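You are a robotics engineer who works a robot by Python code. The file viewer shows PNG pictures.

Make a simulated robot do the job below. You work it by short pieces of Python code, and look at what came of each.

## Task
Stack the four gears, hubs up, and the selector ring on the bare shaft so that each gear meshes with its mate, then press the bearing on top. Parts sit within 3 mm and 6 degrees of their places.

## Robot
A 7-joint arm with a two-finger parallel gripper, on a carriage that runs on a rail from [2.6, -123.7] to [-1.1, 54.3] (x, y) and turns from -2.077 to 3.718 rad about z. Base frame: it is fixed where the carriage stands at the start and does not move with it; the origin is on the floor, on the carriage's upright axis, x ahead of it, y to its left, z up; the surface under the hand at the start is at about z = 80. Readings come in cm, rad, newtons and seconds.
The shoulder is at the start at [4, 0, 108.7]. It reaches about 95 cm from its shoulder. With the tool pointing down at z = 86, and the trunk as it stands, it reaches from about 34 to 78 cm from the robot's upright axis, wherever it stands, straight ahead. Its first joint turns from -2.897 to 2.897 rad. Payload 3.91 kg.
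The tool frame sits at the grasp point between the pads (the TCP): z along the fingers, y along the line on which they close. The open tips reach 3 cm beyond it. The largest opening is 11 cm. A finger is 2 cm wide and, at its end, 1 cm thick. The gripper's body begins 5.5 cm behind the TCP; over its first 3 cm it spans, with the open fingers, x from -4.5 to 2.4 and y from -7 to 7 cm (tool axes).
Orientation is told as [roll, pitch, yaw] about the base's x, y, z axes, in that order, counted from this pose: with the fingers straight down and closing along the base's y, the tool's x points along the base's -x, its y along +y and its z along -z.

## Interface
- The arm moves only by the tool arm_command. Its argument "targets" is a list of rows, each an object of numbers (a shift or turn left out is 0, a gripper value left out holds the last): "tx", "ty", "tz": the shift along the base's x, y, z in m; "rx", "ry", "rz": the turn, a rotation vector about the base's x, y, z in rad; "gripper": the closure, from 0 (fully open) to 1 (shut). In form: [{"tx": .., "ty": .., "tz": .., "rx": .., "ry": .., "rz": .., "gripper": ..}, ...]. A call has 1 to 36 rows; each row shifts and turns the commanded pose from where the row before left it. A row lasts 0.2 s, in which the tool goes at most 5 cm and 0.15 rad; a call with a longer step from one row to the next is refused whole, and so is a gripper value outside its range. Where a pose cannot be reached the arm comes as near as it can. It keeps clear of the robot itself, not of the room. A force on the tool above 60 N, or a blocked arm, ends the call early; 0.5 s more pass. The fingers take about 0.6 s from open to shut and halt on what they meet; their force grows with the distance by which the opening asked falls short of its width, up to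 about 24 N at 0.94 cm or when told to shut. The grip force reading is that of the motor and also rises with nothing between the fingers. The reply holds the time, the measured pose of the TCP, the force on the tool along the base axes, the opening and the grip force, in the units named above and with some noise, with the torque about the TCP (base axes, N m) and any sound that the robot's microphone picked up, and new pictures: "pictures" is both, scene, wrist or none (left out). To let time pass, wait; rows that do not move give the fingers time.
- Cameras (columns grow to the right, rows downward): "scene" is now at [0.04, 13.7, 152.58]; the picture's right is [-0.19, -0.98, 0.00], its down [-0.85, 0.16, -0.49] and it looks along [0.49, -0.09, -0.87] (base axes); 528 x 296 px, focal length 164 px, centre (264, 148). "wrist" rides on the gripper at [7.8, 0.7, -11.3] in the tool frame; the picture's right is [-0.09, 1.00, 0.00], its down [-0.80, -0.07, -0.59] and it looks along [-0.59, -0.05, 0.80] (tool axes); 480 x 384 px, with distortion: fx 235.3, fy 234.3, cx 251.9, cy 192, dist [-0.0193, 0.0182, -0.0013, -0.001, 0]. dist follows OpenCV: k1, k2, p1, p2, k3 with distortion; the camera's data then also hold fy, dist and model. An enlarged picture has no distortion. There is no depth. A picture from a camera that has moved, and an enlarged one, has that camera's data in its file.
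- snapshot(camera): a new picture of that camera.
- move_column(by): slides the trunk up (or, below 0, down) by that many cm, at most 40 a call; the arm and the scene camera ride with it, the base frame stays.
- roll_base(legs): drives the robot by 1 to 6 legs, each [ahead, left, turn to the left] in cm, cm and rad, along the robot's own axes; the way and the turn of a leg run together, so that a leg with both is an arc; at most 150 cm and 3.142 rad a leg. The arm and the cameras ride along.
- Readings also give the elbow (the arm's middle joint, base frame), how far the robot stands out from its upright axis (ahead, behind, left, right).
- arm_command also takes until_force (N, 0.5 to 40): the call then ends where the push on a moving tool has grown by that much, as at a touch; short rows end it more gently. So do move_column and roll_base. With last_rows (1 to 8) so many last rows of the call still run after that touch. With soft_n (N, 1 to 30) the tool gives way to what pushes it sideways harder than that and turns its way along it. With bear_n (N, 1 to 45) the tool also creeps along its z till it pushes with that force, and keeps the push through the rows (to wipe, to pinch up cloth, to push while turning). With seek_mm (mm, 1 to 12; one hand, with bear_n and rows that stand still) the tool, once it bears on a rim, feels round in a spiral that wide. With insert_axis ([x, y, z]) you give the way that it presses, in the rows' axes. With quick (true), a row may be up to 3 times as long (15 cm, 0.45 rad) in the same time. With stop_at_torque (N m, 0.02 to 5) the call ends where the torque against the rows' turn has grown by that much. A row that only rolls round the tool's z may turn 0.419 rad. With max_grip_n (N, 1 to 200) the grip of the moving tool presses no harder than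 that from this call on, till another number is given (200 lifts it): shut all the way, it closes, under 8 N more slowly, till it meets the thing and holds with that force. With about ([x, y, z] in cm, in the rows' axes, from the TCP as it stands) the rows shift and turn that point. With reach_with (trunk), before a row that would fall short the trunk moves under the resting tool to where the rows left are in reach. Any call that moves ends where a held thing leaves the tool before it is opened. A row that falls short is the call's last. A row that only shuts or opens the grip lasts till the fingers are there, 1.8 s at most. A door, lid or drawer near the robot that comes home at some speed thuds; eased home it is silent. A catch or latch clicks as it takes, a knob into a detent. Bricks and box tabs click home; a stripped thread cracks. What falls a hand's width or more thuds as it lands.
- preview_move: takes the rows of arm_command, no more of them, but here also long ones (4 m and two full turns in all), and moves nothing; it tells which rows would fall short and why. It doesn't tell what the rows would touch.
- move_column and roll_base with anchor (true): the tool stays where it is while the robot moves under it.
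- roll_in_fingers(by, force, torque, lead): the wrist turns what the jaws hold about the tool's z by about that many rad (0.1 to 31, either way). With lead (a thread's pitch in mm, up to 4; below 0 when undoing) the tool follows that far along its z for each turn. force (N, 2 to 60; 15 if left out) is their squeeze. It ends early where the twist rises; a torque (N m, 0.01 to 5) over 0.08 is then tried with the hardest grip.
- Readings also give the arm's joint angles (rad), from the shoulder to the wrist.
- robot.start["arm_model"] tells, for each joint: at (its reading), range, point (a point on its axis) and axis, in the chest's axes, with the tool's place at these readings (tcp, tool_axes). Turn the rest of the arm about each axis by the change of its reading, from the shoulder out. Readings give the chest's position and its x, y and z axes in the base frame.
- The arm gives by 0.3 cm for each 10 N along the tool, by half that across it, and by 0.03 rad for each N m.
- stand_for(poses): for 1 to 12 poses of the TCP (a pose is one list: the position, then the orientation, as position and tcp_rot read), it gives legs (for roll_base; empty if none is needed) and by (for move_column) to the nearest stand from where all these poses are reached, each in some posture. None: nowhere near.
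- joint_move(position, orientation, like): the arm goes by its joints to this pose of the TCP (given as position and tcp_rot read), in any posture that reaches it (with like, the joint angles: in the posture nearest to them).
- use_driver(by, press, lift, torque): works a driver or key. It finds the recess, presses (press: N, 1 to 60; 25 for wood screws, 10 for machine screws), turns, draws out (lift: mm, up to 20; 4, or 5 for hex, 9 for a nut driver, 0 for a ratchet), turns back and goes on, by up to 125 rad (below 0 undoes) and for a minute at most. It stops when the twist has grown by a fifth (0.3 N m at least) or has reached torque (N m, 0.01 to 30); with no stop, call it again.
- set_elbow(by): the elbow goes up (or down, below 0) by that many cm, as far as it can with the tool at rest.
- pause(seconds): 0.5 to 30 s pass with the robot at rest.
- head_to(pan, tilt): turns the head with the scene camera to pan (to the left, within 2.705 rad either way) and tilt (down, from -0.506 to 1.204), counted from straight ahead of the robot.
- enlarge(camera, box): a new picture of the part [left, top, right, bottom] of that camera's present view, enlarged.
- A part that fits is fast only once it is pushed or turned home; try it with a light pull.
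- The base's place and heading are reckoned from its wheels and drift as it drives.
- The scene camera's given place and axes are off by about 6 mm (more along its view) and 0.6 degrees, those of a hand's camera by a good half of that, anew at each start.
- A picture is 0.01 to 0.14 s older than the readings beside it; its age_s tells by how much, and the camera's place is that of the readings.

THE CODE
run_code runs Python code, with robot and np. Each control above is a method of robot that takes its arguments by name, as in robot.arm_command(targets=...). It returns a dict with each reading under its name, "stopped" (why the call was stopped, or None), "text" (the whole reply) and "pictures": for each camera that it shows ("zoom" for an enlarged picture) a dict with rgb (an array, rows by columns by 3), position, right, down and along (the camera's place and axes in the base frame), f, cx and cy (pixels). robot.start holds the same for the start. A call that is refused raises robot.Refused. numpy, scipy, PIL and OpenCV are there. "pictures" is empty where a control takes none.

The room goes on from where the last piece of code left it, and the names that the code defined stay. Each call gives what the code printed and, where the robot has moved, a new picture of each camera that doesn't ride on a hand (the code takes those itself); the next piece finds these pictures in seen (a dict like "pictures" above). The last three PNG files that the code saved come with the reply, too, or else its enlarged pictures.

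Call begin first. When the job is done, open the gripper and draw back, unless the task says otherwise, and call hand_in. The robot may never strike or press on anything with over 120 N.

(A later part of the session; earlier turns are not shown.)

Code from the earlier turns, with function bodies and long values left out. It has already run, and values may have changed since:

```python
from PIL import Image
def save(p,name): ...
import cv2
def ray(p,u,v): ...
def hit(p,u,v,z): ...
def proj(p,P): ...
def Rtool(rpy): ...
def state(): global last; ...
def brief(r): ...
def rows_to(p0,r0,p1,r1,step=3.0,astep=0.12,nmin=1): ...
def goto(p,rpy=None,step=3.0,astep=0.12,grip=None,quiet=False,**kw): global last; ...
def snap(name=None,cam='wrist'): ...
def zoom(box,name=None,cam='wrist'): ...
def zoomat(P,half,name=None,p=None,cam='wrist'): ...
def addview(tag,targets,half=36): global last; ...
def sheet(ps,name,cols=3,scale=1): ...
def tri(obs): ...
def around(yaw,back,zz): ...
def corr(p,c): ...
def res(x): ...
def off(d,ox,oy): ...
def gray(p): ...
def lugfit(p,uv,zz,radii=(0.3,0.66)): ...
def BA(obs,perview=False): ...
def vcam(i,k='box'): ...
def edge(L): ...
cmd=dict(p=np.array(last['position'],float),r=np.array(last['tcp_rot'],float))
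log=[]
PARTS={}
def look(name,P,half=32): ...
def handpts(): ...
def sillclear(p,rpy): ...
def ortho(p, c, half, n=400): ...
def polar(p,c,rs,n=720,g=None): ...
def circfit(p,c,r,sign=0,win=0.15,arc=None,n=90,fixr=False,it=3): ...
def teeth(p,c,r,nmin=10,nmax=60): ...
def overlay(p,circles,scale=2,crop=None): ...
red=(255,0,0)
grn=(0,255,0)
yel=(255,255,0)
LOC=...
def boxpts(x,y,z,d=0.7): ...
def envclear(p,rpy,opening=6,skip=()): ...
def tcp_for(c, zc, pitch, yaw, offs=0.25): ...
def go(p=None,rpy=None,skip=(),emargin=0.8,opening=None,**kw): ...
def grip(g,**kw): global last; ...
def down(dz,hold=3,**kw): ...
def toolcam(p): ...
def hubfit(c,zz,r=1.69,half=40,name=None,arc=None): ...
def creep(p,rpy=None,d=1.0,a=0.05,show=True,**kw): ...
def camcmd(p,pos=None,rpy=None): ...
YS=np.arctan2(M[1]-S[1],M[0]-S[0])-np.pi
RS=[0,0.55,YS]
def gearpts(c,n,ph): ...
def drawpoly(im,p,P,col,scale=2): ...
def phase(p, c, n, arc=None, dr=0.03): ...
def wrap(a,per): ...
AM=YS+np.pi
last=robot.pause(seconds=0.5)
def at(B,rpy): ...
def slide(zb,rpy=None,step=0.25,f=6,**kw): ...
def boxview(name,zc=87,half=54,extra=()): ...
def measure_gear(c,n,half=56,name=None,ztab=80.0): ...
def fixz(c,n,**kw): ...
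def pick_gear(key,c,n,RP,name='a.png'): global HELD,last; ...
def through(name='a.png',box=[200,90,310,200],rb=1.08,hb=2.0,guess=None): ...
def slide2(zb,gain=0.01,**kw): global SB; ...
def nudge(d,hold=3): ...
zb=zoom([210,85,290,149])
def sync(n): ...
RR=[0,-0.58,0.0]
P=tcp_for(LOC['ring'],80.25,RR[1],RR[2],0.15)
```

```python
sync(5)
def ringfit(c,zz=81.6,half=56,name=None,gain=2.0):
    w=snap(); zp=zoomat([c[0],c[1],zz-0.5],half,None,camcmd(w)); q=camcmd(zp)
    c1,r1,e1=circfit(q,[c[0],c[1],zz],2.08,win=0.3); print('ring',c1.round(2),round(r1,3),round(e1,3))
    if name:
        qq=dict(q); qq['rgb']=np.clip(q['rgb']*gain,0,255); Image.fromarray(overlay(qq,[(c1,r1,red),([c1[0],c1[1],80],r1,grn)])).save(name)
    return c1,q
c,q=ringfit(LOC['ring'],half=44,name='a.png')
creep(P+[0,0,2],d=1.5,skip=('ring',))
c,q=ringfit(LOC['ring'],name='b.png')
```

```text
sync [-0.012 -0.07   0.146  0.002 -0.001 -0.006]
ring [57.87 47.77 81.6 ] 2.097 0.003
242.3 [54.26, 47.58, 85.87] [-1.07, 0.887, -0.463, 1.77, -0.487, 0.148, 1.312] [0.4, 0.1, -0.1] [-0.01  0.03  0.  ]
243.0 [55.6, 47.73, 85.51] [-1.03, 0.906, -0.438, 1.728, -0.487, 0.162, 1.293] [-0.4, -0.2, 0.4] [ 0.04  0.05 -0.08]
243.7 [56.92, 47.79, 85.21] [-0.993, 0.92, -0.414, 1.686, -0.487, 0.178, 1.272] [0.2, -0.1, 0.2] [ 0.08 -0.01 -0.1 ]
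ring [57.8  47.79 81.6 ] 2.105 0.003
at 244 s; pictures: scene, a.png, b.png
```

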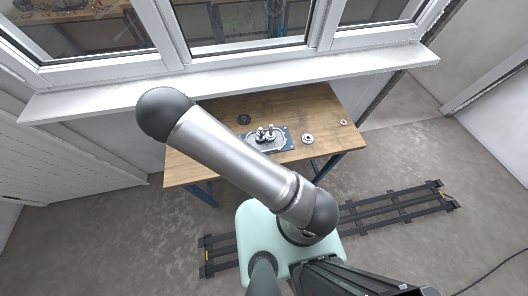

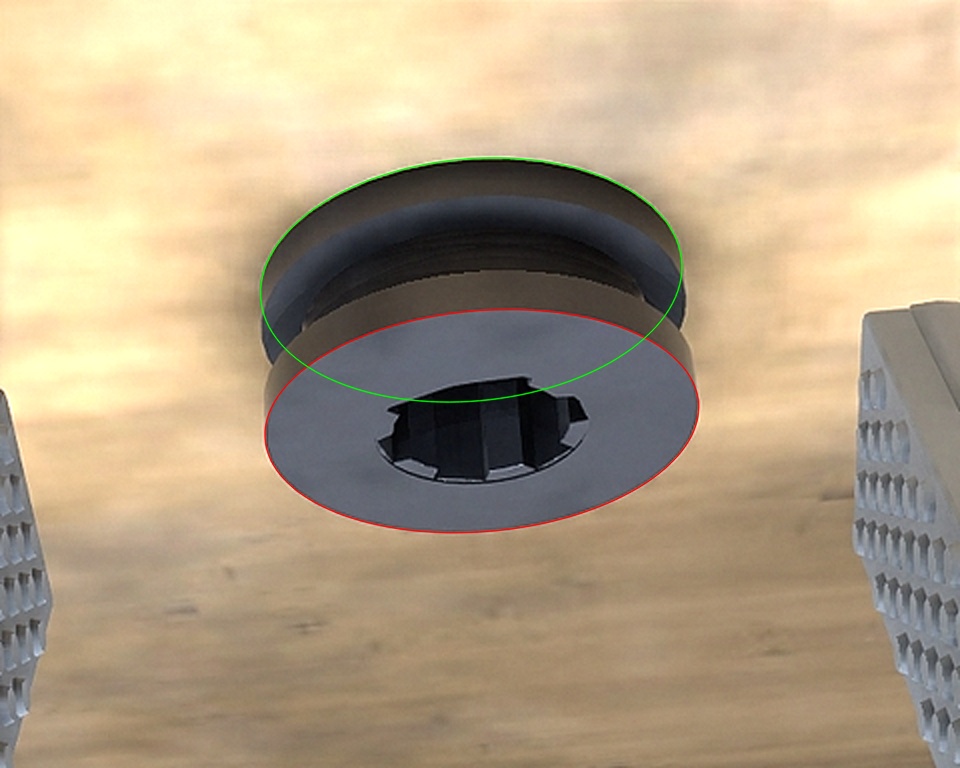

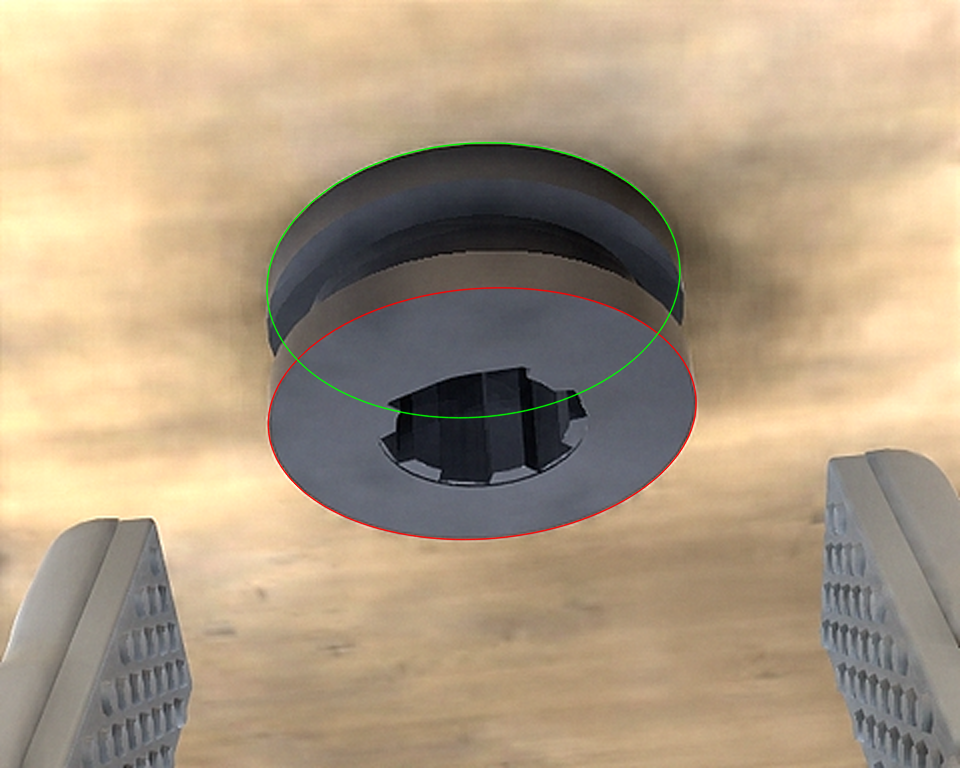

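```python
g=np.array([57.83,47.78])
Ppick=tcp_for(g,80.18,RR[1],RR[2],0.08)
go(Ppick,step=0.3,emargin=None,until_force=4)
Ppick=cmd['p'].copy()
grip(1.0); last=robot.pause(seconds=0.5); brief(last)
del LOC['ring']
go(cmd['p']+[-0.5,0,1.5],step=0.5,emargin=None)
zb=zoom([170,90,330,218]); Image.fromarray(np.clip(zb['rgb']*1.6,0,255).astype(np.uint8)).save('a.png')
```

```text
t 245.5 pos [57.15, 47.95, 83.26] rot [0.001, -0.583, -0.007] F [0.3, -0.9, 0.4] T [-0.03, -0.01, 0.0] open 6.44 gf 0.0 stop None
    err [0.21 0.17 0.02] [ 0.001 -0.003 -0.006]
t 246.6 pos [57.14, 47.9, 83.28] rot [0.003, -0.583, -0.007] F [-0.8, -0.2, -0.3] T [0.0, 0.03, -0.01] open 4.01 gf 23.7 stop None
t 247.1 pos [57.14, 47.9, 83.28] rot [0.003, -0.583, -0.007] F [0.3, -0.3, -0.2] T [-0.01, 0.0, 0.01] open 4.01 gf 24.1 stop None
t 248.4 pos [56.47, 47.9, 84.66] rot [0.003, -0.583, -0.007] F [0.6, -0.6, -0.7] T [0.0, -0.01, -0.02] open 4.01 gf 24.4 stop None
    err [ 0.03  0.12 -0.08] [ 0.002 -0.003 -0.005]
at 248 s; pictures: scene, a.png
```

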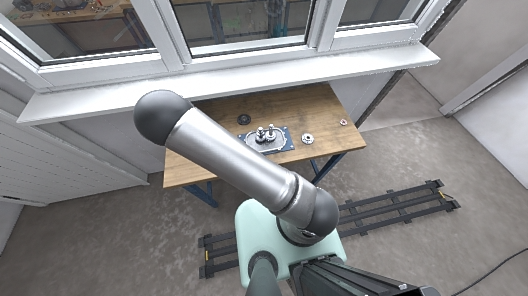

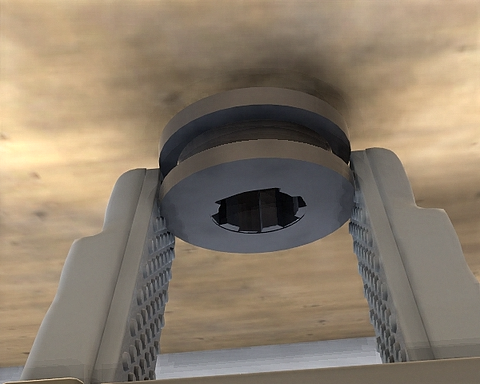

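```python
PUT=np.array([46,43.])
Pp=Ppick+np.r_[PUT-g,0]
go(Pp+[0,0,1.5],step=1.0); print(last['joint angles'])
go(Pp+[0,0,0.3],step=0.4,quiet=True,emargin=None)
go(Pp+[0,0,-0.25],step=0.08,until_force=4,emargin=None)
grip(0.42)
go(cmd['p']+[-1,0,4],step=1.0,emargin=None,quiet=True)
LOC['ring']=PUT.copy()
go([45,43,93],RR,quiet=True)
go([45,43,94],[0,0,0],quiet=True)
go([45,43,94],[0,0,YS],quiet=True)
P=tcp_for(PUT,80.2,RS[1],RS[2],0.08)
go(P+[0,0,4],RS); print(last['joint angles']); sync(5)
c,q=ringfit(PUT,half=40,name='a.png',gain=1.3)
```

```text
t 251.3 pos [45.09, 43.07, 84.7] rot [0.003, -0.583, -0.007] F [-0.6, 0.2, -1.3] T [0.02, -0.01, 0.0] open 4.01 gf 23.6 stop None
    err [-0.02  0.07 -0.04] [ 0.002 -0.003 -0.005]
[-1.354, 0.864, -0.677, 2.108, -0.384, -0.073, 1.36]
t 254.2 pos [45.05, 43.0, 83.2] rot [0.003, -0.583, -0.007] F [0.5, 0.1, 0.5] T [0.03, 0.03, -0.02] open 4.01 gf 24.3 stop stopped in row 7: the force on the tool changed by as much as was asked; the commanded pose now lies on the row's line, as far along as the tool got
    err [0. 0. 0.] [0. 0. 0.]
t 254.8 pos [45.04, 42.99, 83.2] rot [0.003, -0.583, -0.007] F [0.5, 0.2, -0.9] T [-0.01, 0.02, -0.02] open 6.41 gf 0.2 stop None
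t 262.9 pos [45.93, 42.43, 87.22] rot [0.003, 0.546, -1.543] F [0.4, 0.4, 0.3] T [0.0, -0.03, -0.01] open 6.41 gf 0.1 stop None
    err [-0.09  0.23 -0.06] [-0.004 -0.003  0.006]
[-0.134, 0.728, 0.349, 1.99, 0.855, 0.375, 1.129]
sync [ 0.101  0.177 -0.044 -0.003 -0.     0.003]
ring [45.96 42.97 81.6 ] 2.079 0.003
at 263 s; pictures: scene, a.png
```

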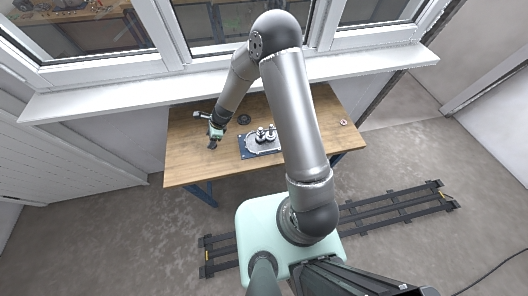

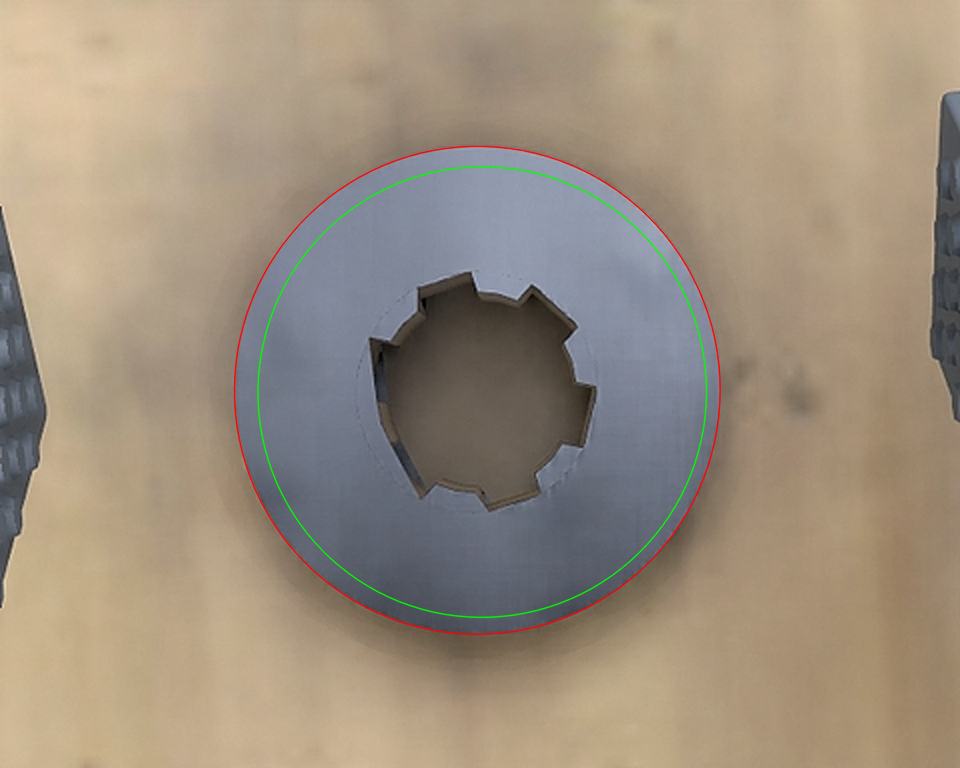

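```python
go(tcp_for(c,80.2,RS[1],RS[2],0.08)+[0,0,1.8],RS,skip=('ring',),step=1)
w=snap(); zp=zoomat([c[0],c[1],81],30,None,camcmd(w)); q=camcmd(zp)
im=cv2.resize(np.clip(zp['rgb']*1.5,0,255).astype(np.uint8)[60:330,90:390],None,fx=3,fy=3,interpolation=cv2.INTER_CUBIC); Image.fromarray(im).save('a.png')
ims=[np.clip(PARTS['ring'][1]['rgb']*3.0,0,255).astype(np.uint8)[130:300,120:320]]
Image.fromarray(cv2.resize(ims[0],None,fx=4,fy=4,interpolation=cv2.INTER_CUBIC)).save('b.png')
```

```text
t 263.9 pos [45.99, 42.0, 85.17] rot [0.001, 0.546, -1.544] F [-0.5, -1.0, 0.6] T [-0.03, -0.01, 0.06] open 6.41 gf 0.0 stop None
    err [ 0.01 -0.17  0.09] [-0.004 -0.001  0.006]
at 264 s; pictures: scene, a.png, b.png
```

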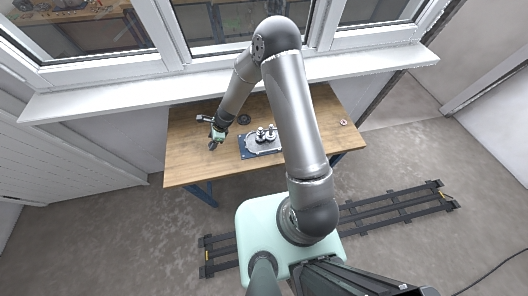

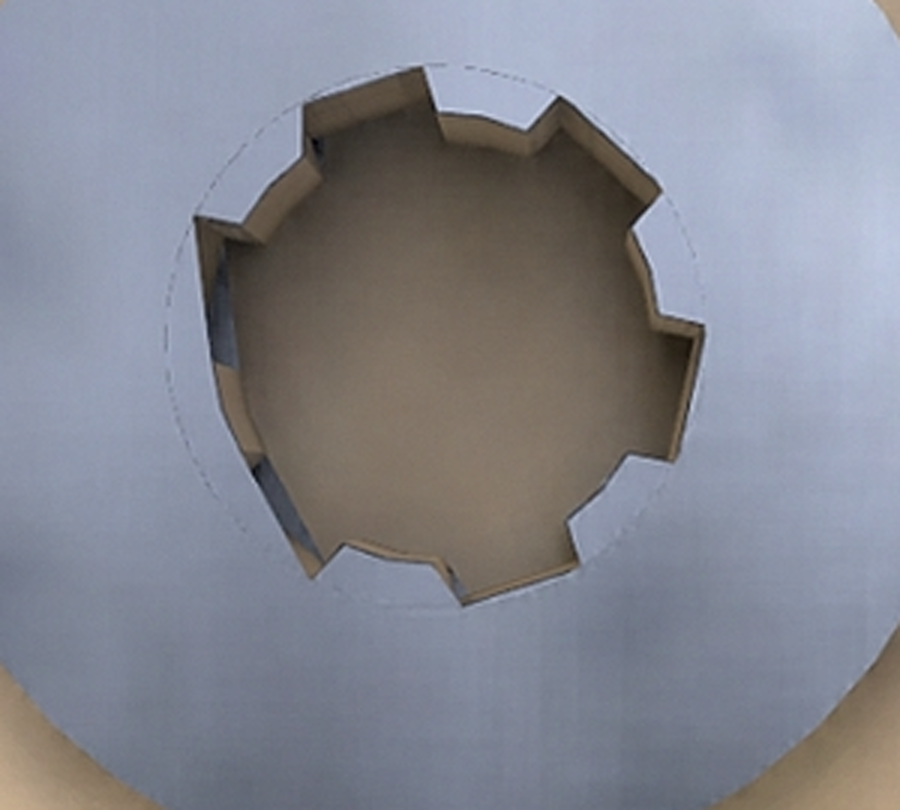

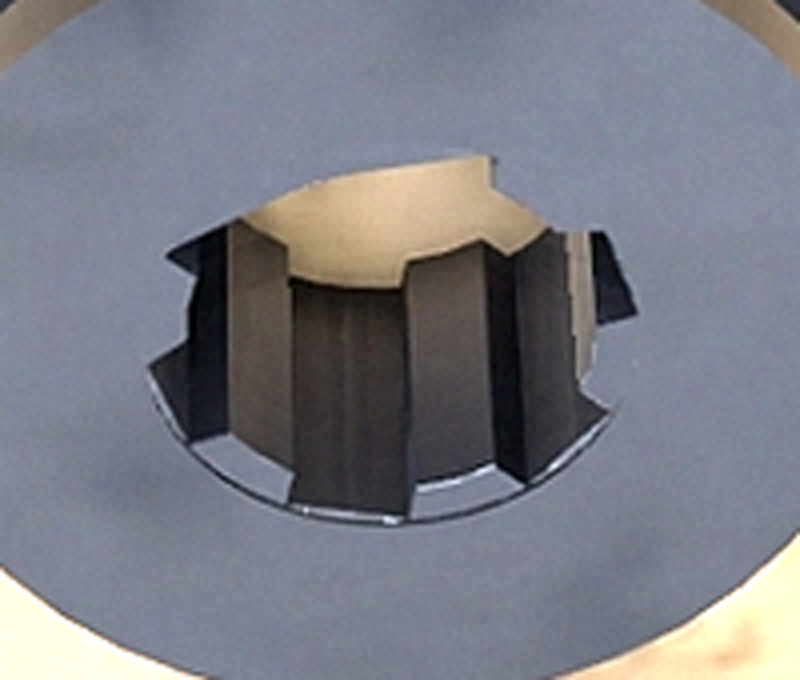

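```python
c,r1,e1=circfit(q,c,2.1,win=0.15); print(c,r1,e1)
pts=[(303,103),(422,66),(559,96),(663,190),(704,324),(675,462),(578,567),(463,605)]
A=[]
for u,v in pts:
    X=hit(q,(u+.5)/3-.5+90,(v+.5)/3-.5+60,81.6)-c; A.append(np.arctan2(X[1],X[0])); print(round(np.degrees(A[-1]),1),round(np.hypot(*X[:2]),3))
mids=[np.angle(np.exp(1j*A[i])+np.exp(1j*A[i+1])) for i in range(0,8,2)]
phr=np.angle(np.mean(np.exp(6j*np.array(mids))))/6; print('slot phase',np.degrees(phr),np.degrees(mids))
dy=wrap(phr-AM,np.pi/3); print('turn',np.degrees(dy))
RP=[0,0.55,YS+dy]
P=tcp_for(c,80.2,RP[1],RP[2],0.08); print(envclear(P,RP,6.4,('ring',)))
go(P+[0,0,1.8],RP,skip=('ring',),step=1,astep=0.06)
def slotpts(c,ph,r0=0.84,r1=1.03,hw=0.26):
    P=[]
    for k in range(6):
        a=ph+k*np.pi/3
        for r,s_ in ((r0,-1),(r1,-1),(r1,1),(r0,1)):
            b=a+s_*hw/1.03; P.append([c[0]+r*np.cos(b),c[1]+r*np.sin(b),c[2]])
    return np.array(P+P[:1])
c,q=ringfit(c,half=44); im=overlay(q,[(c,2.1,grn)]); drawpoly(im,q,slotpts(c,phr),red); Image.fromarray(im).save('a.png')
```

```text
[45.91781046 43.15420844 81.6       ] 2.0688444321940467 0.003291482181544847
115.9 1.014
89.2 1.022
59.1 1.021
29.2 1.026
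-0.5 1.023
-30.5 1.028
-61.0 1.025
-87.1 1.017
slot phase -15.707706177941837 [102.53407151  44.19743582 -15.52447671 -74.03928753]
turn 13.115409671913886
{'body': ('plate', 5.4), 'cam': ('table', 14.1), 'fing': ('table', 0.2), 'sill': 3.1}
t 265.0 pos [46.23, 42.19, 85.06] rot [0.002, 0.551, -1.315] F [0.0, 0.1, -0.8] T [0.02, 0.02, 0.02] open 6.41 gf 0.1 stop None
    err [ 0.12 -0.19 -0.02] [ 0.001 -0.001  0.005]
ring [45.85 43.11 81.6 ] 2.08 0.003
at 265 s; pictures: scene, a.png
```

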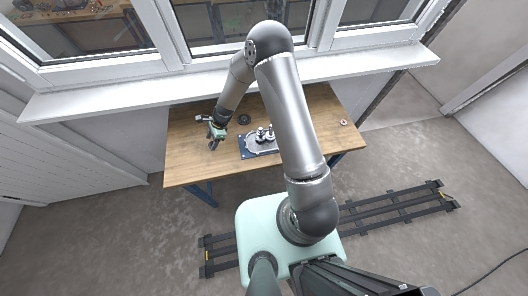

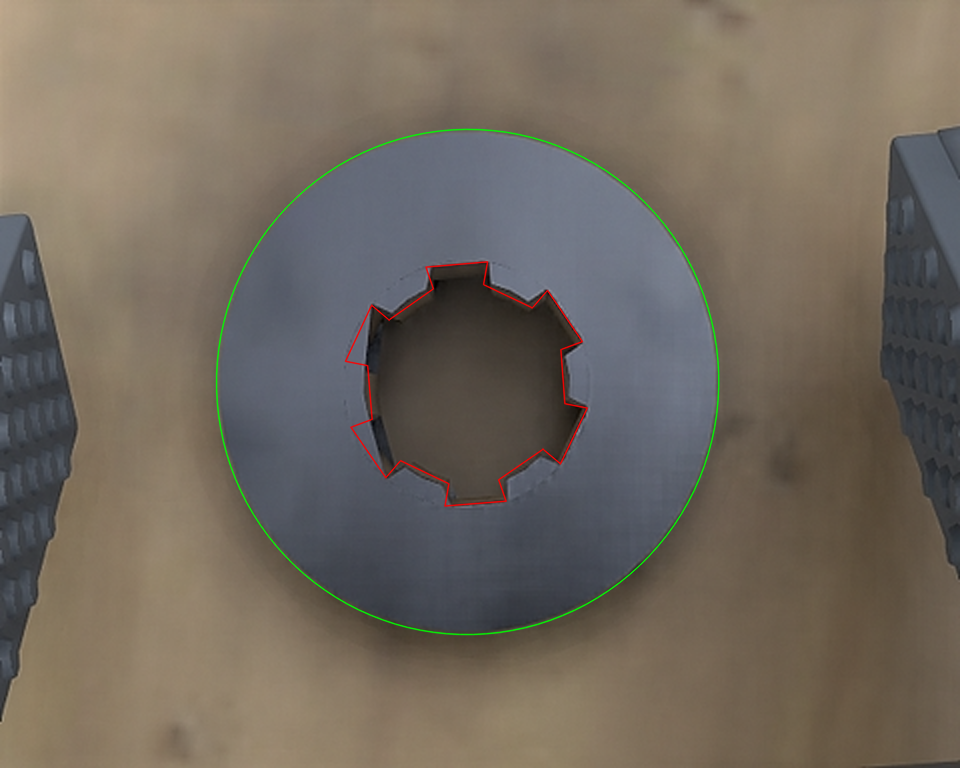

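```python
go(tcp_for(c,80.15,RP[1],RP[2],0.08),RP,step=0.25,emargin=None,until_force=4)
grip(1.0); last=robot.pause(seconds=0.5); brief(last)
P0=cmd['p'].copy()
BOXR=[190,100,315,200]
q=camcmd(zoom(BOXR)); c0,r_,e_=circfit(q,c,2.09,win=0.2); print(c0,r_,e_)
del LOC['ring']
go(cmd['p']+[0,0,3],step=0.7,emargin=None)
q=camcmd(zoom(BOXR),P0); c,r_,e_=circfit(q,c0,2.09,win=0.15); print(c,r_,e_)
qq=dict(q); qq['rgb']=np.clip(q['rgb']*1.5,0,255)
im=overlay(qq,[(c,r_,grn)]); drawpoly(im,q,slotpts(c,phr),red); drawpoly(im,q,slotpts([c[0],c[1],80],phr),yel); Image.fromarray(im).save('a.png')
HELD=dict(c=Rtool(RP).T@(np.array([c[0],c[1],80.0])-P0),ph=phr-RP[2],n=6); print(HELD)
```

```text
t 267.0 pos [45.85, 42.18, 83.5] rot [0.002, 0.551, -1.317] F [0.3, -0.5, -0.3] T [-0.01, 0.01, 0.04] open 6.41 gf 0.1 stop None
    err [-0.2  -0.16  0.27] [ 0.001 -0.001  0.003]
t 268.1 pos [45.81, 42.15, 83.44] rot [0.002, 0.551, -1.317] F [-0.7, -0.7, 0.3] T [0.0, 0.01, -0.02] open 4.12 gf 24.0 stop None
t 268.6 pos [45.81, 42.15, 83.44] rot [0.002, 0.551, -1.317] F [0.0, -0.3, 0.1] T [0.0, -0.01, 0.02] open 4.12 gf 23.9 stop None
[45.84724725 43.15448337 81.6       ] 2.070801466577428 0.0026862999225223394
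t 270.0 pos [45.95, 42.22, 86.23] rot [0.002, 0.549, -1.317] F [0.1, 0.3, -0.8] T [-0.02, 0.02, 0.01] open 4.12 gf 23.6 stop None
    err [-0.1  -0.12 -0.  ] [-0.001 -0.002  0.003]
[45.84693921 43.15390797 81.6       ] 2.071210440767921 0.003794194784723537
{'c': array([-0.97325497,  0.00712787,  3.19234554]), 'ph': np.float64(1.0471975511965979), 'n': 6}
at 270 s; pictures: scene, a.png
```

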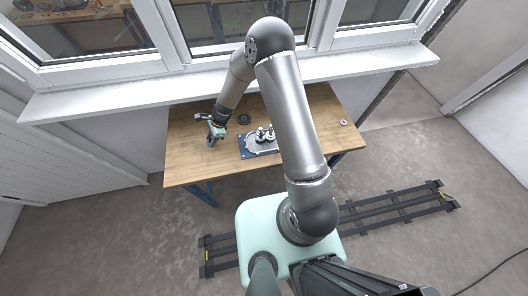

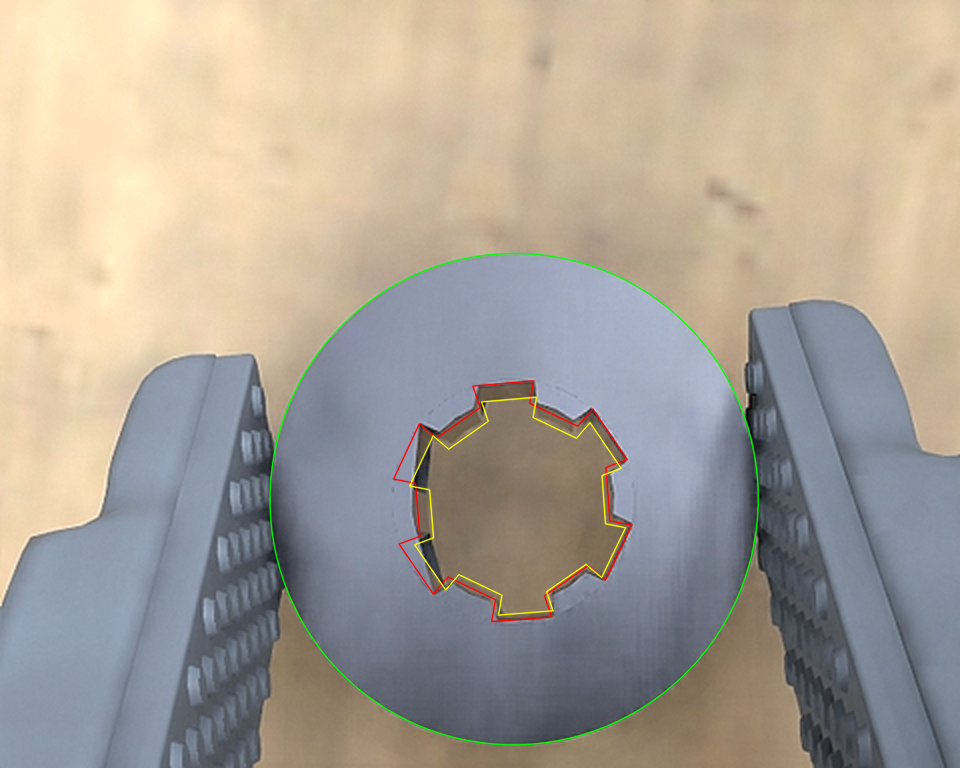

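```python
HELD['c']=HELD['c']+Rtool(RP).T@np.array([0,0,-0.15])
RS1=[0,0.55,YS]
B=cmd['p']+Rtool(cmd['r'])@HELD['c']
go(at([43,41,88],RS1),RS1,step=2,quiet=True)
go(at([43,41,97],RS1),RS1,step=2,quiet=True)
go(at([42.76,14.1,97],RS1),RS1,step=2.5,quiet=True)
go(at([42.76,14.1,94.6],RS1),RS1,step=1)
def through_ring(name='a.png'):
    zb=zoom([220,125,300,189]); q=camcmd(zb); B=cmd['p']+Rtool(cmd['r'])@HELD['c']
    best=None
    for dx in (-0.2,-0.1,0,0.1,0.2):
        for dy_ in (-0.2,-0.1,0,0.1,0.2):
            cs,r2,e2=circfit(q,[B[0]+dx,B[1]+dy_,93.92],0.6,sign=-1,win=0.08,it=2)
            sc=e2+abs(r2-0.6)*0.1
            if best is None or sc<best[0]: best=(sc,cs,r2,e2)
    _,cs,r2,e2=best; print('B',B.round(3),'shaft',cs.round(3),round(r2,3),round(e2,4))
    qq=dict(q); qq['rgb']=255*(q['rgb']/255.)**0.7
    im=overlay(qq,[(cs,r2,grn)]); drawpoly(im,q,slotpts(B+[0,0,1.6],HELD['ph']+cmd['r'][2]),red)
    Image.fromarray(im).save(name); return cs,q
cs,q=through_ring()
```

```text
t 276.2 pos [42.83, 13.05, 98.12] rot [0.003, 0.546, -1.541] F [-0.1, -0.7, -1.0] T [-0.01, -0.01, 0.01] open 4.12 gf 24.1 stop None
    err [ 0.06 -0.21  0.14] [-0.004 -0.003  0.008]
B [42.76 14.1  94.6 ] shaft [42.784 14.291 93.92 ] 0.552 0.0038
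at 276 s; pictures: scene, a.png
```

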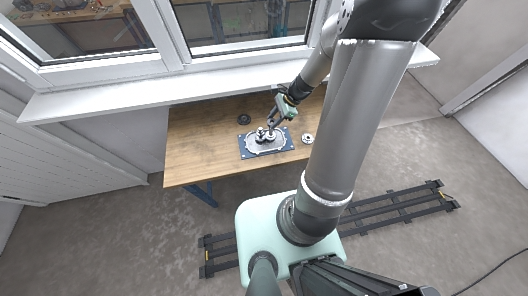

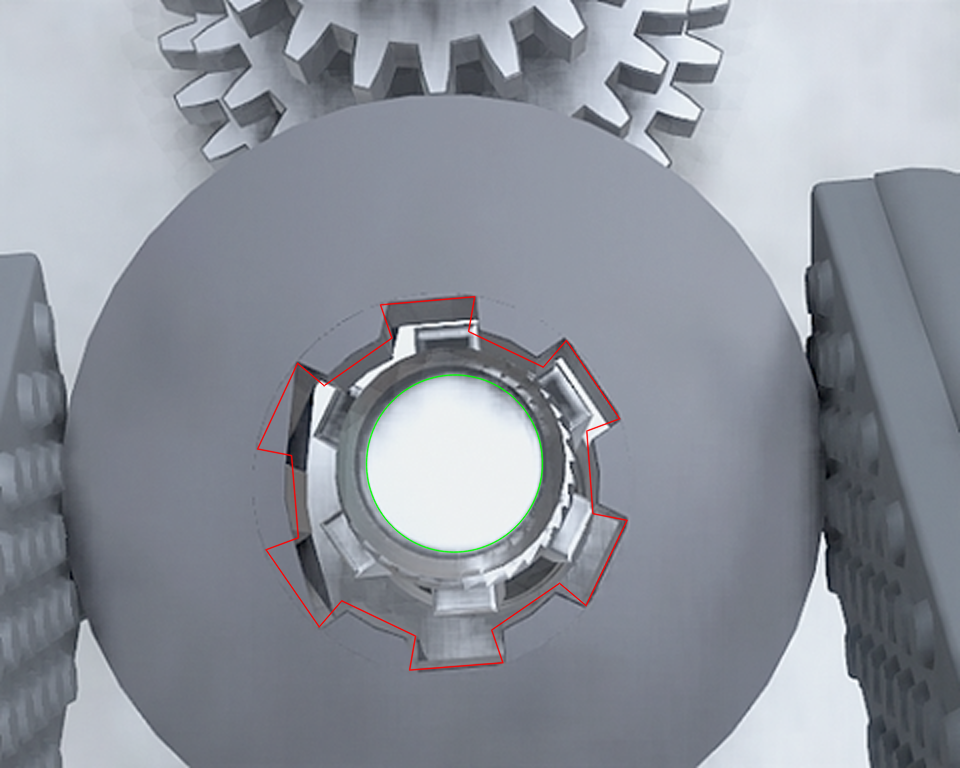

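```python
SB=cs[:2].copy()
slide(94.3,step=0.15,f=4)
cs,q=through_ring()
SB=cs[:2]+(SB-(cmd['p']+Rtool(cmd['r'])@HELD['c'])[:2])
slide(93.0,step=0.15,f=4)
cs,q=through_ring()
```

```text
aim 94.3 cmd [42.78 14.29 94.3 ] meas [42.73 14.18 94.36] F [0.9, 0.4, -1.2] T [0.02, 0.0, 0.02] open 4.12 None
B [42.784 14.291 94.3  ] shaft [42.761 14.26  93.92 ] 0.551 0.003
aim 93.0 cmd [42.76 14.26 93.  ] meas [42.84 14.07 93.18] F [0.2, -0.2, -0.8] T [0.0, 0.01, -0.01] open 4.12 None
B [42.761 14.26  93.   ] shaft [42.743 14.292 93.92 ] 0.564 0.0037
at 280 s; pictures: scene, a.png
```

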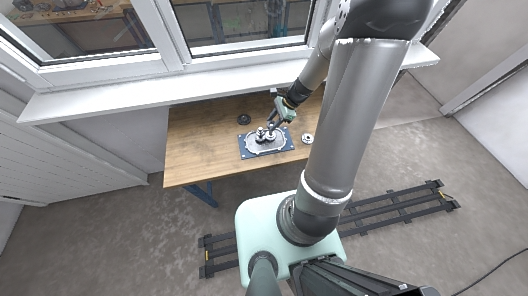

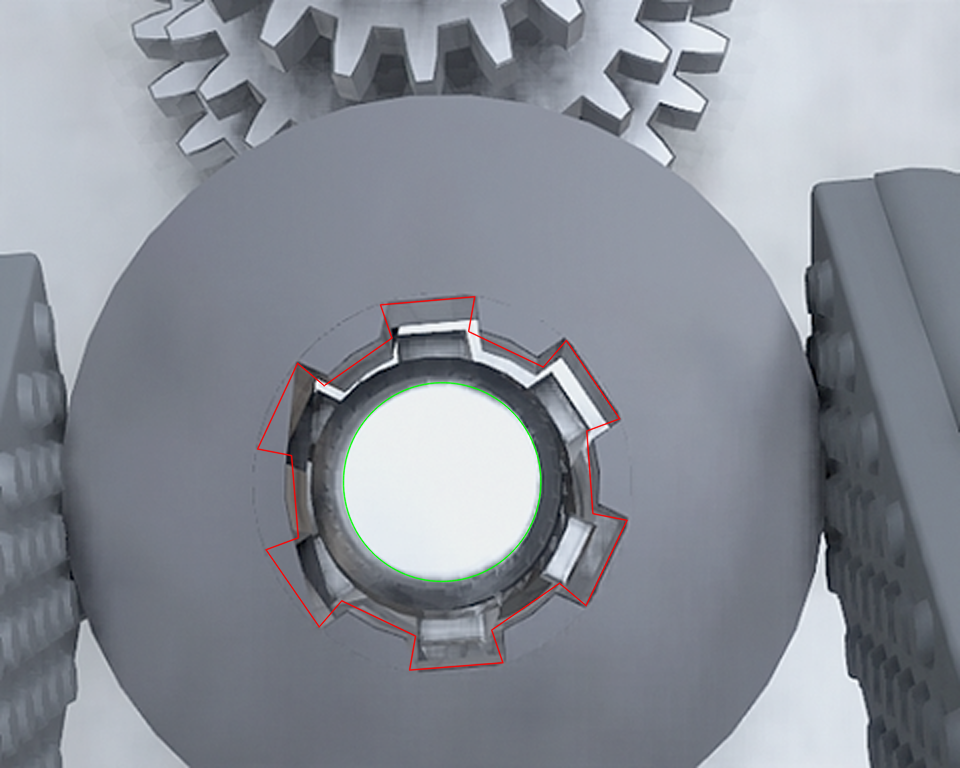

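```python
SB=SB+[-0.03,0.02]
for zb_,st in ((92.1,0.08),(91.2,0.12),(90,0.2),(88.8,0.2),(87.5,0.2)):
    if not slide2(zb_,step=st,f=6): break
zb=zoom(BOXR); Image.fromarray(cv2.resize(zb['rgb'].astype(np.uint8),None,fx=2,fy=2,interpolation=cv2.INTER_CUBIC)).save('b.png')
```

```text
aim 92.1 cmd [42.73 14.28 92.1 ] meas [42.66 14.13 92.12] F [0.9, 0.3, -1.0] T [-0.03, 0.02, 0.02] open 4.12 None
aim 91.2 cmd [42.73 14.28 91.2 ] meas [42.72 14.03 91.4 ] F [0.1, -0.2, -0.5] T [-0.04, -0.02, -0.01] open 4.12 None
aim 90 cmd [42.73 14.28 90.  ] meas [42.71 14.06 90.2 ] F [0.4, 0.7, -1.2] T [0.0, 0.02, 0.0] open 4.12 None
aim 88.8 cmd [42.73 14.28 88.8 ] meas [42.73 14.06 88.96] F [-0.7, 0.1, -1.2] T [-0.03, -0.01, -0.03] open 4.12 None
aim 87.5 cmd [42.73 14.28 87.5 ] meas [42.66 14.08 87.63] F [-0.6, 0.5, -0.1] T [-0.03, 0.01, -0.03] open 4.12 None
at 295 s; pictures: scene, b.png
```

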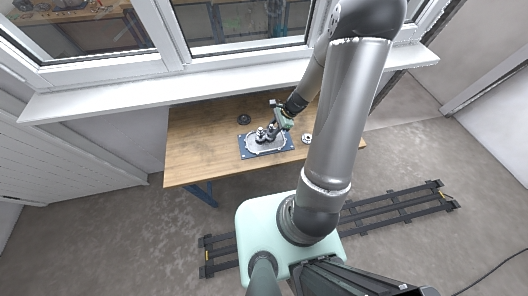

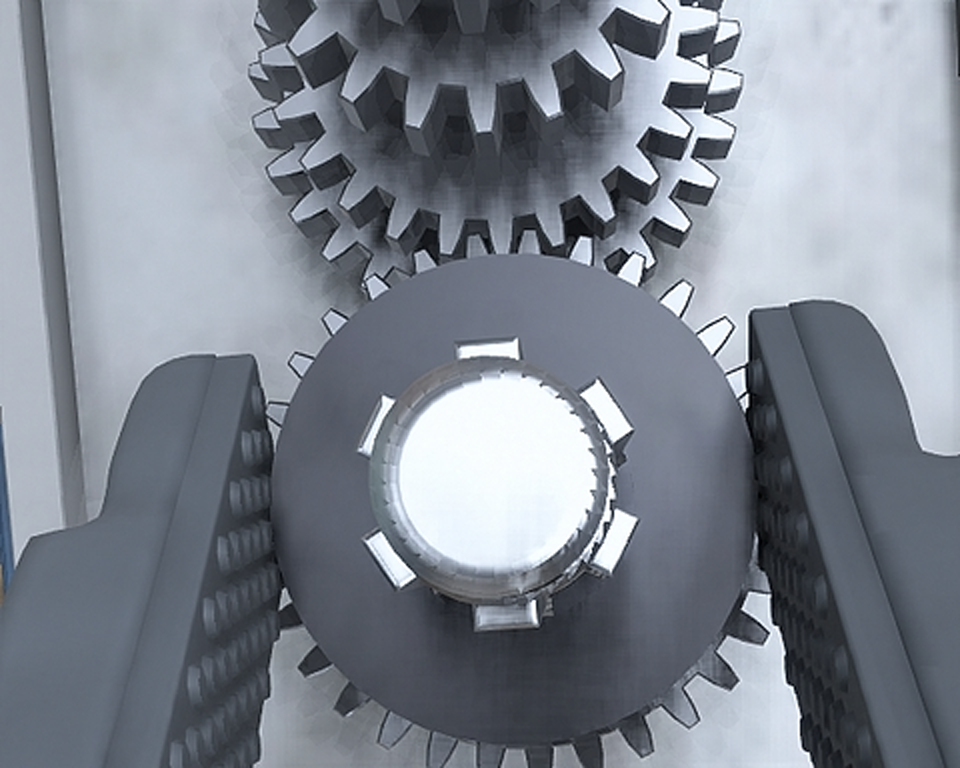

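```python
slide(86.5,step=0.08,f=6)
grip(0.48)
go(cmd['p']+[0,-1,2],step=0.7,emargin=0.5,quiet=True)
go(cmd['p']+[0,-2,8],step=1.5,quiet=True)
P=tcp_for(LOC['gD'],81.1,RS[1],RS[2],0.2)
go([P[0],P[1]+5,100],RS,quiet=True)
go([P[0],P[1],94],RS,quiet=True)
go(P+[0,0,4],RS,step=2); sync(5)
cmd['p'][2]+=fixz(LOC['gD'],36)
c,ph=measure_gear(LOC['gD'],36,name='a.png',half=52)
```

```text
aim 86.5 cmd [42.65 14.1  86.78] meas [42.65 14.1  86.78] F [0.4, -0.9, -0.2] T [0.0, 0.0, 0.03] open 4.12 stopped in row 12: the force on the tool changed by as much as was asked; the commanded pose now lies on the row's line, as far along as the tool got
t 299.1 pos [42.65, 13.28, 90.16] rot [0.003, 0.546, -1.541] F [-0.5, 1.0, 0.4] T [0.0, 0.03, 0.02] open 5.74 gf 0.0 stop None
t 305.2 pos [40.36, -5.89, 88.09] rot [-0.001, 0.55, -1.552] F [0.1, -0.2, -0.7] T [-0.01, 0.01, -0.05] open 5.74 gf 0.1 stop None
    err [ 0.15  0.01 -0.09] [-0.     0.001 -0.001]
sync [ 0.101 -0.053  0.102 -0.     0.001 -0.001]
r 1.078044582517334 dz 0.021393348994986752
bore [40.203 -5.279 82.   ] 1.079 0.0004 phase 6.92 2.96
at 305 s; pictures: scene, a.png
```

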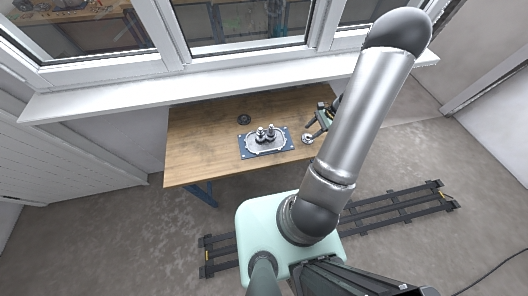

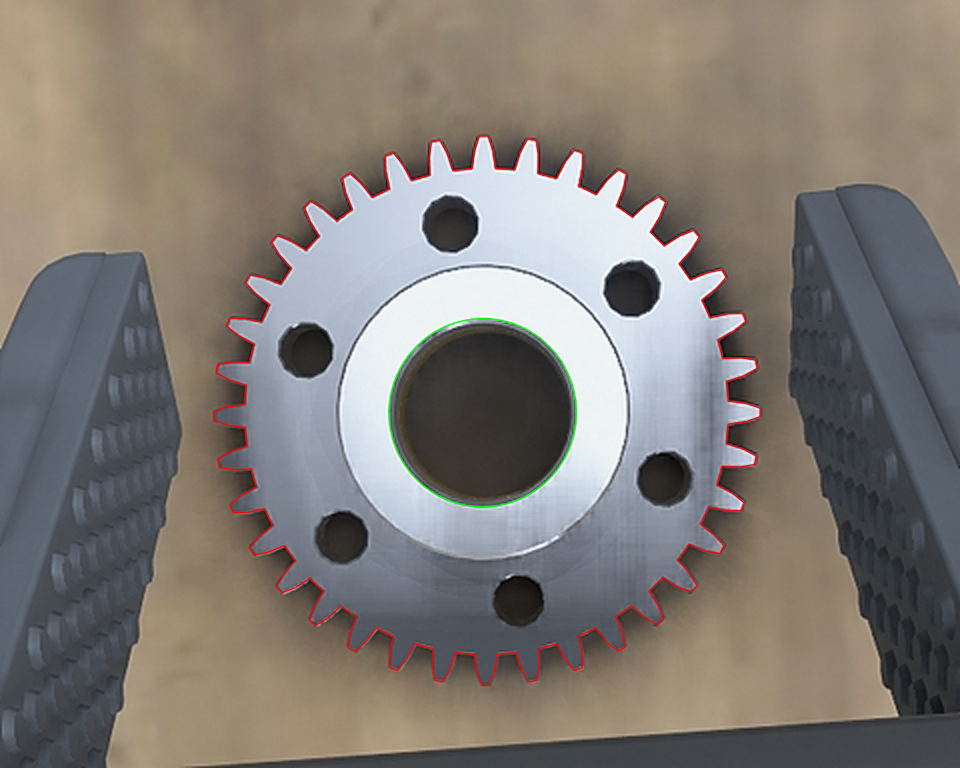

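```python
dy=wrap(ph-(AM+np.pi/36),2*np.pi/36); print('turn',np.degrees(dy))
RP=[0,0.55,YS+dy]
go(tcp_for(c,81.1,RP[1],RP[2],0.2)+[0,0,1.3],RP,skip=('gD',),step=1)
c,ph=measure_gear(c,36); print(fixz(c,36))
pick_gear('gD',c,36,RP,'b.png')
yaw1=YS+wrap(AM+np.pi/36-HELD['ph']-YS,2*np.pi/36); RS1=[0,0.55,yaw1]
B=cmd['p']+Rtool(cmd['r'])@HELD['c']
SB=np.array([42.75,14.1])
go(at([B[0],B[1],97],RS1),RS1,step=2,quiet=True)
go(at([SB[0],SB[1],97],RS1),RS1,step=2.5,quiet=True)
go(at([SB[0],SB[1],94.8],RS1),RS1,step=1)
c,cs,q=through(box=[180,85,325,201])
```

```text
turn 0.7397825165223991
t 306.2 pos [40.22, -6.02, 85.53] rot [-0.002, 0.551, -1.541] F [-0.5, -0.4, 0.8] T [0.03, 0.01, 0.01] open 5.74 gf 0.1 stop None
    err [-0.01  0.17  0.05] [ 0.001  0.002 -0.003]
bore [40.293 -5.244 82.   ] 1.073 0.0025 phase 7.08 2.77
r 1.0751757559540753 dz 0.06422313091341542
0.06422313091341542
t 307.4 pos [40.39, -6.1, 84.37] rot [-0.002, 0.55, -1.542] F [0.2, 0.0, 0.1] T [0.01, -0.03, -0.01] open 5.74 gf 0.0 stop None
    err [0.07 0.06 0.19] [-0.     0.002 -0.004]
t 308.4 pos [40.38, -6.11, 84.38] rot [-0.002, 0.548, -1.543] F [-0.4, -0.3, 0.5] T [-0.01, 0.08, 0.0] open 3.33 gf 23.7 stop None
t 308.9 pos [40.38, -6.12, 84.38] rot [-0.002, 0.548, -1.543] F [-0.4, 0.5, 0.5] T [-0.02, -0.06, 0.0] open 3.33 gf 24.0 stop None
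[40.29769071 -5.19612417 82.        ] 1.072960600103527 0.00018506487898839463
t 310.3 pos [40.25, -6.19, 87.28] rot [-0.002, 0.548, -1.543] F [-0.4, -0.4, -1.9] T [0.0, 0.02, 0.01] open 3.33 gf 24.0 stop None
    err [-0.07 -0.03  0.1 ] [-0.002  0.002 -0.005]
[40.29454142 -5.19452466 82.        ] 1.071650090893265 0.001217618931962594
{'c': array([-1.36256988e+00,  3.14138989e-03,  4.06799198e+00]), 'ph': np.float64(1.662426112524599), 'n': 36} 2.665748935113436 yaw to seat off by -0.2500000000000139
t 315.4 pos [42.77, 13.1, 98.92] rot [0.0, 0.555, -1.559] F [-0.1, 0.4, -2.1] T [-0.02, 0.0, 0.03] open 3.33 gf 24.0 stop None
    err [ 0.01 -0.04 -0.06] [ 0.005  0.    -0.004]
bore [42.75  14.101 96.8  ] 1.072 0.001
shaft [42.714 14.185 93.8  ] 0.748 0.0105
mate 20 off 0.62 1.53
mate 14 off 0.11 1.71
at 315 s; pictures: scene, b.png, a.png
```

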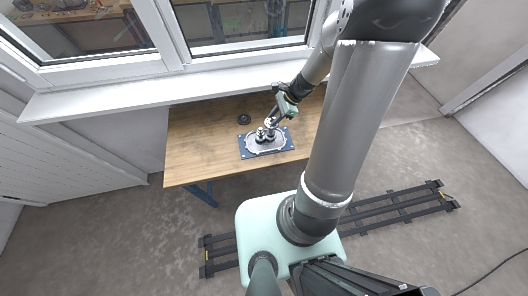

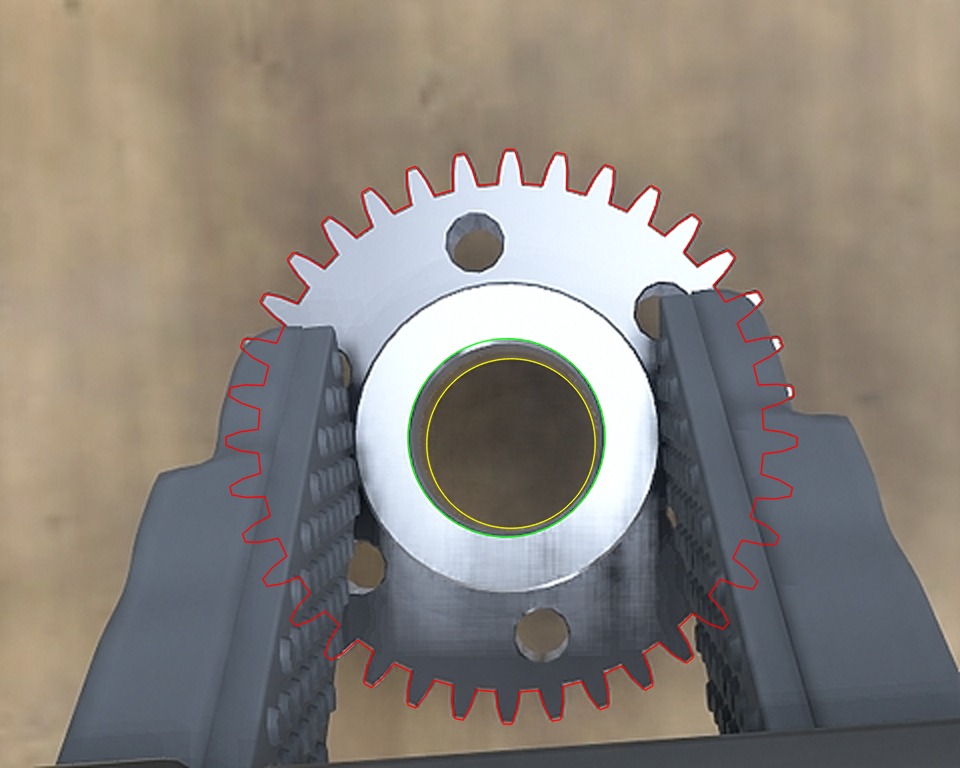

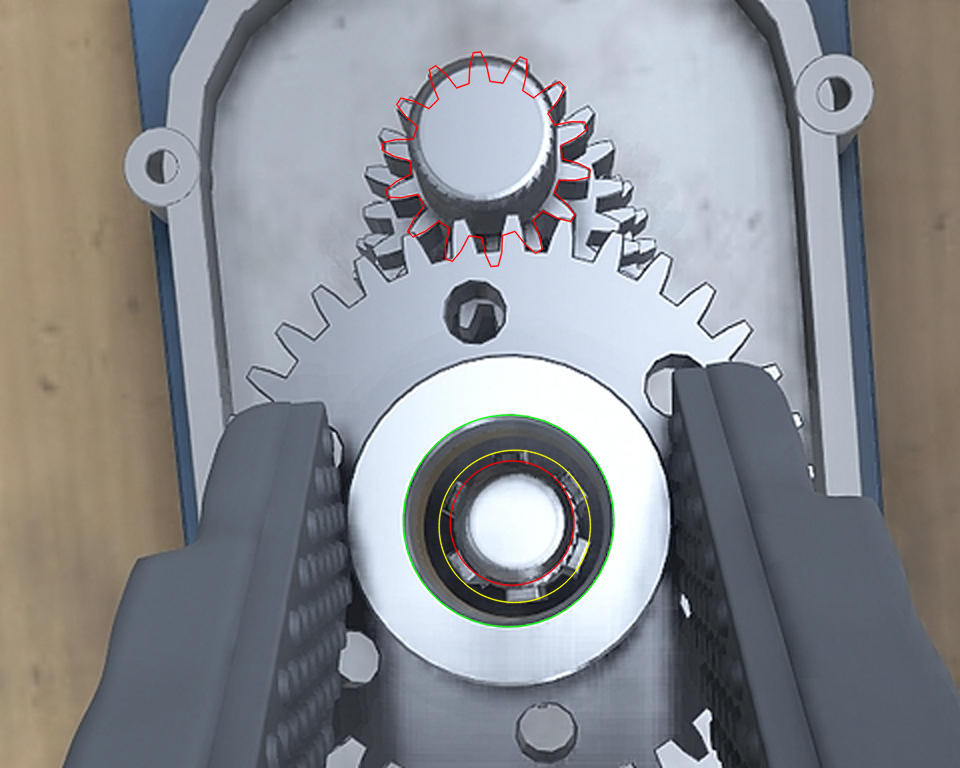

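```python
def topfit(name=None):
    zb=zoom([215,120,305,192]); q=camcmd(zb); B=cmd['p']+Rtool(cmd['r'])@HELD['c']
    best=None
    for dx in (-0.2,-0.1,0,0.1,0.2):
        for dy_ in (-0.2,-0.1,0,0.1,0.2):
            cs,r2,e2=circfit(q,[B[0]+dx,B[1]+dy_,93.92],0.58,sign=-1,win=0.08,it=2)
            sc=e2+abs(r2-0.57)*0.1
            if best is None or sc<best[0]: best=(sc,cs,r2,e2)
    _,cs,r2,e2=best; print('B',B.round(3),'shaft',cs.round(3),round(r2,3),round(e2,4))
    if name: Image.fromarray(overlay(q,[(cs,r2,red)])).save(name)
    return cs
cs=topfit(); SB=cs[:2].copy()
slide(93.2,step=0.25,f=4)
cs=topfit('a.png'); SB=cs[:2]+[-0.015,0.015]
for zb_,st in ((92.0,0.1),(91,0.2),(89.9,0.2)):
    if not slide2(zb_,step=st,f=7): break
zb=zoom([210,75,290,139]); Image.fromarray(cv2.resize(zb['rgb'].astype(np.uint8),None,fx=2,fy=2,interpolation=cv2.INTER_CUBIC)).save('b.png')
```

```text
B [42.75 14.1  94.8 ] shaft [42.77  14.184 93.92 ] 0.552 0.0036
aim 93.2 cmd [42.77 14.18 93.2 ] meas [42.63 14.09 93.22] F [-0.2, -0.1, -2.2] T [0.0, 0.0, 0.0] open 3.33 None
B [42.77  14.184 93.2  ] shaft [42.851 14.174 93.92 ] 0.561 0.0037
aim 92.0 cmd [42.84 14.19 92.  ] meas [42.86 14.31 92.13] F [-3.8, -3.1, -0.6] T [-0.1, 0.15, 0.01] open 3.33 None
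aim 91 cmd [42.81 14.17 91.  ] meas [42.76 14.1  91.1 ] F [-3.3, -1.1, -1.7] T [-0.06, 0.13, 0.02] open 3.33 None
aim 89.9 cmd [42.78 14.15 89.9 ] meas [42.7  14.23 90.08] F [-0.1, -0.3, -2.5] T [-0.06, 0.0, -0.01] open 3.33 None
at 327 s; pictures: scene, a.png, b.png
```

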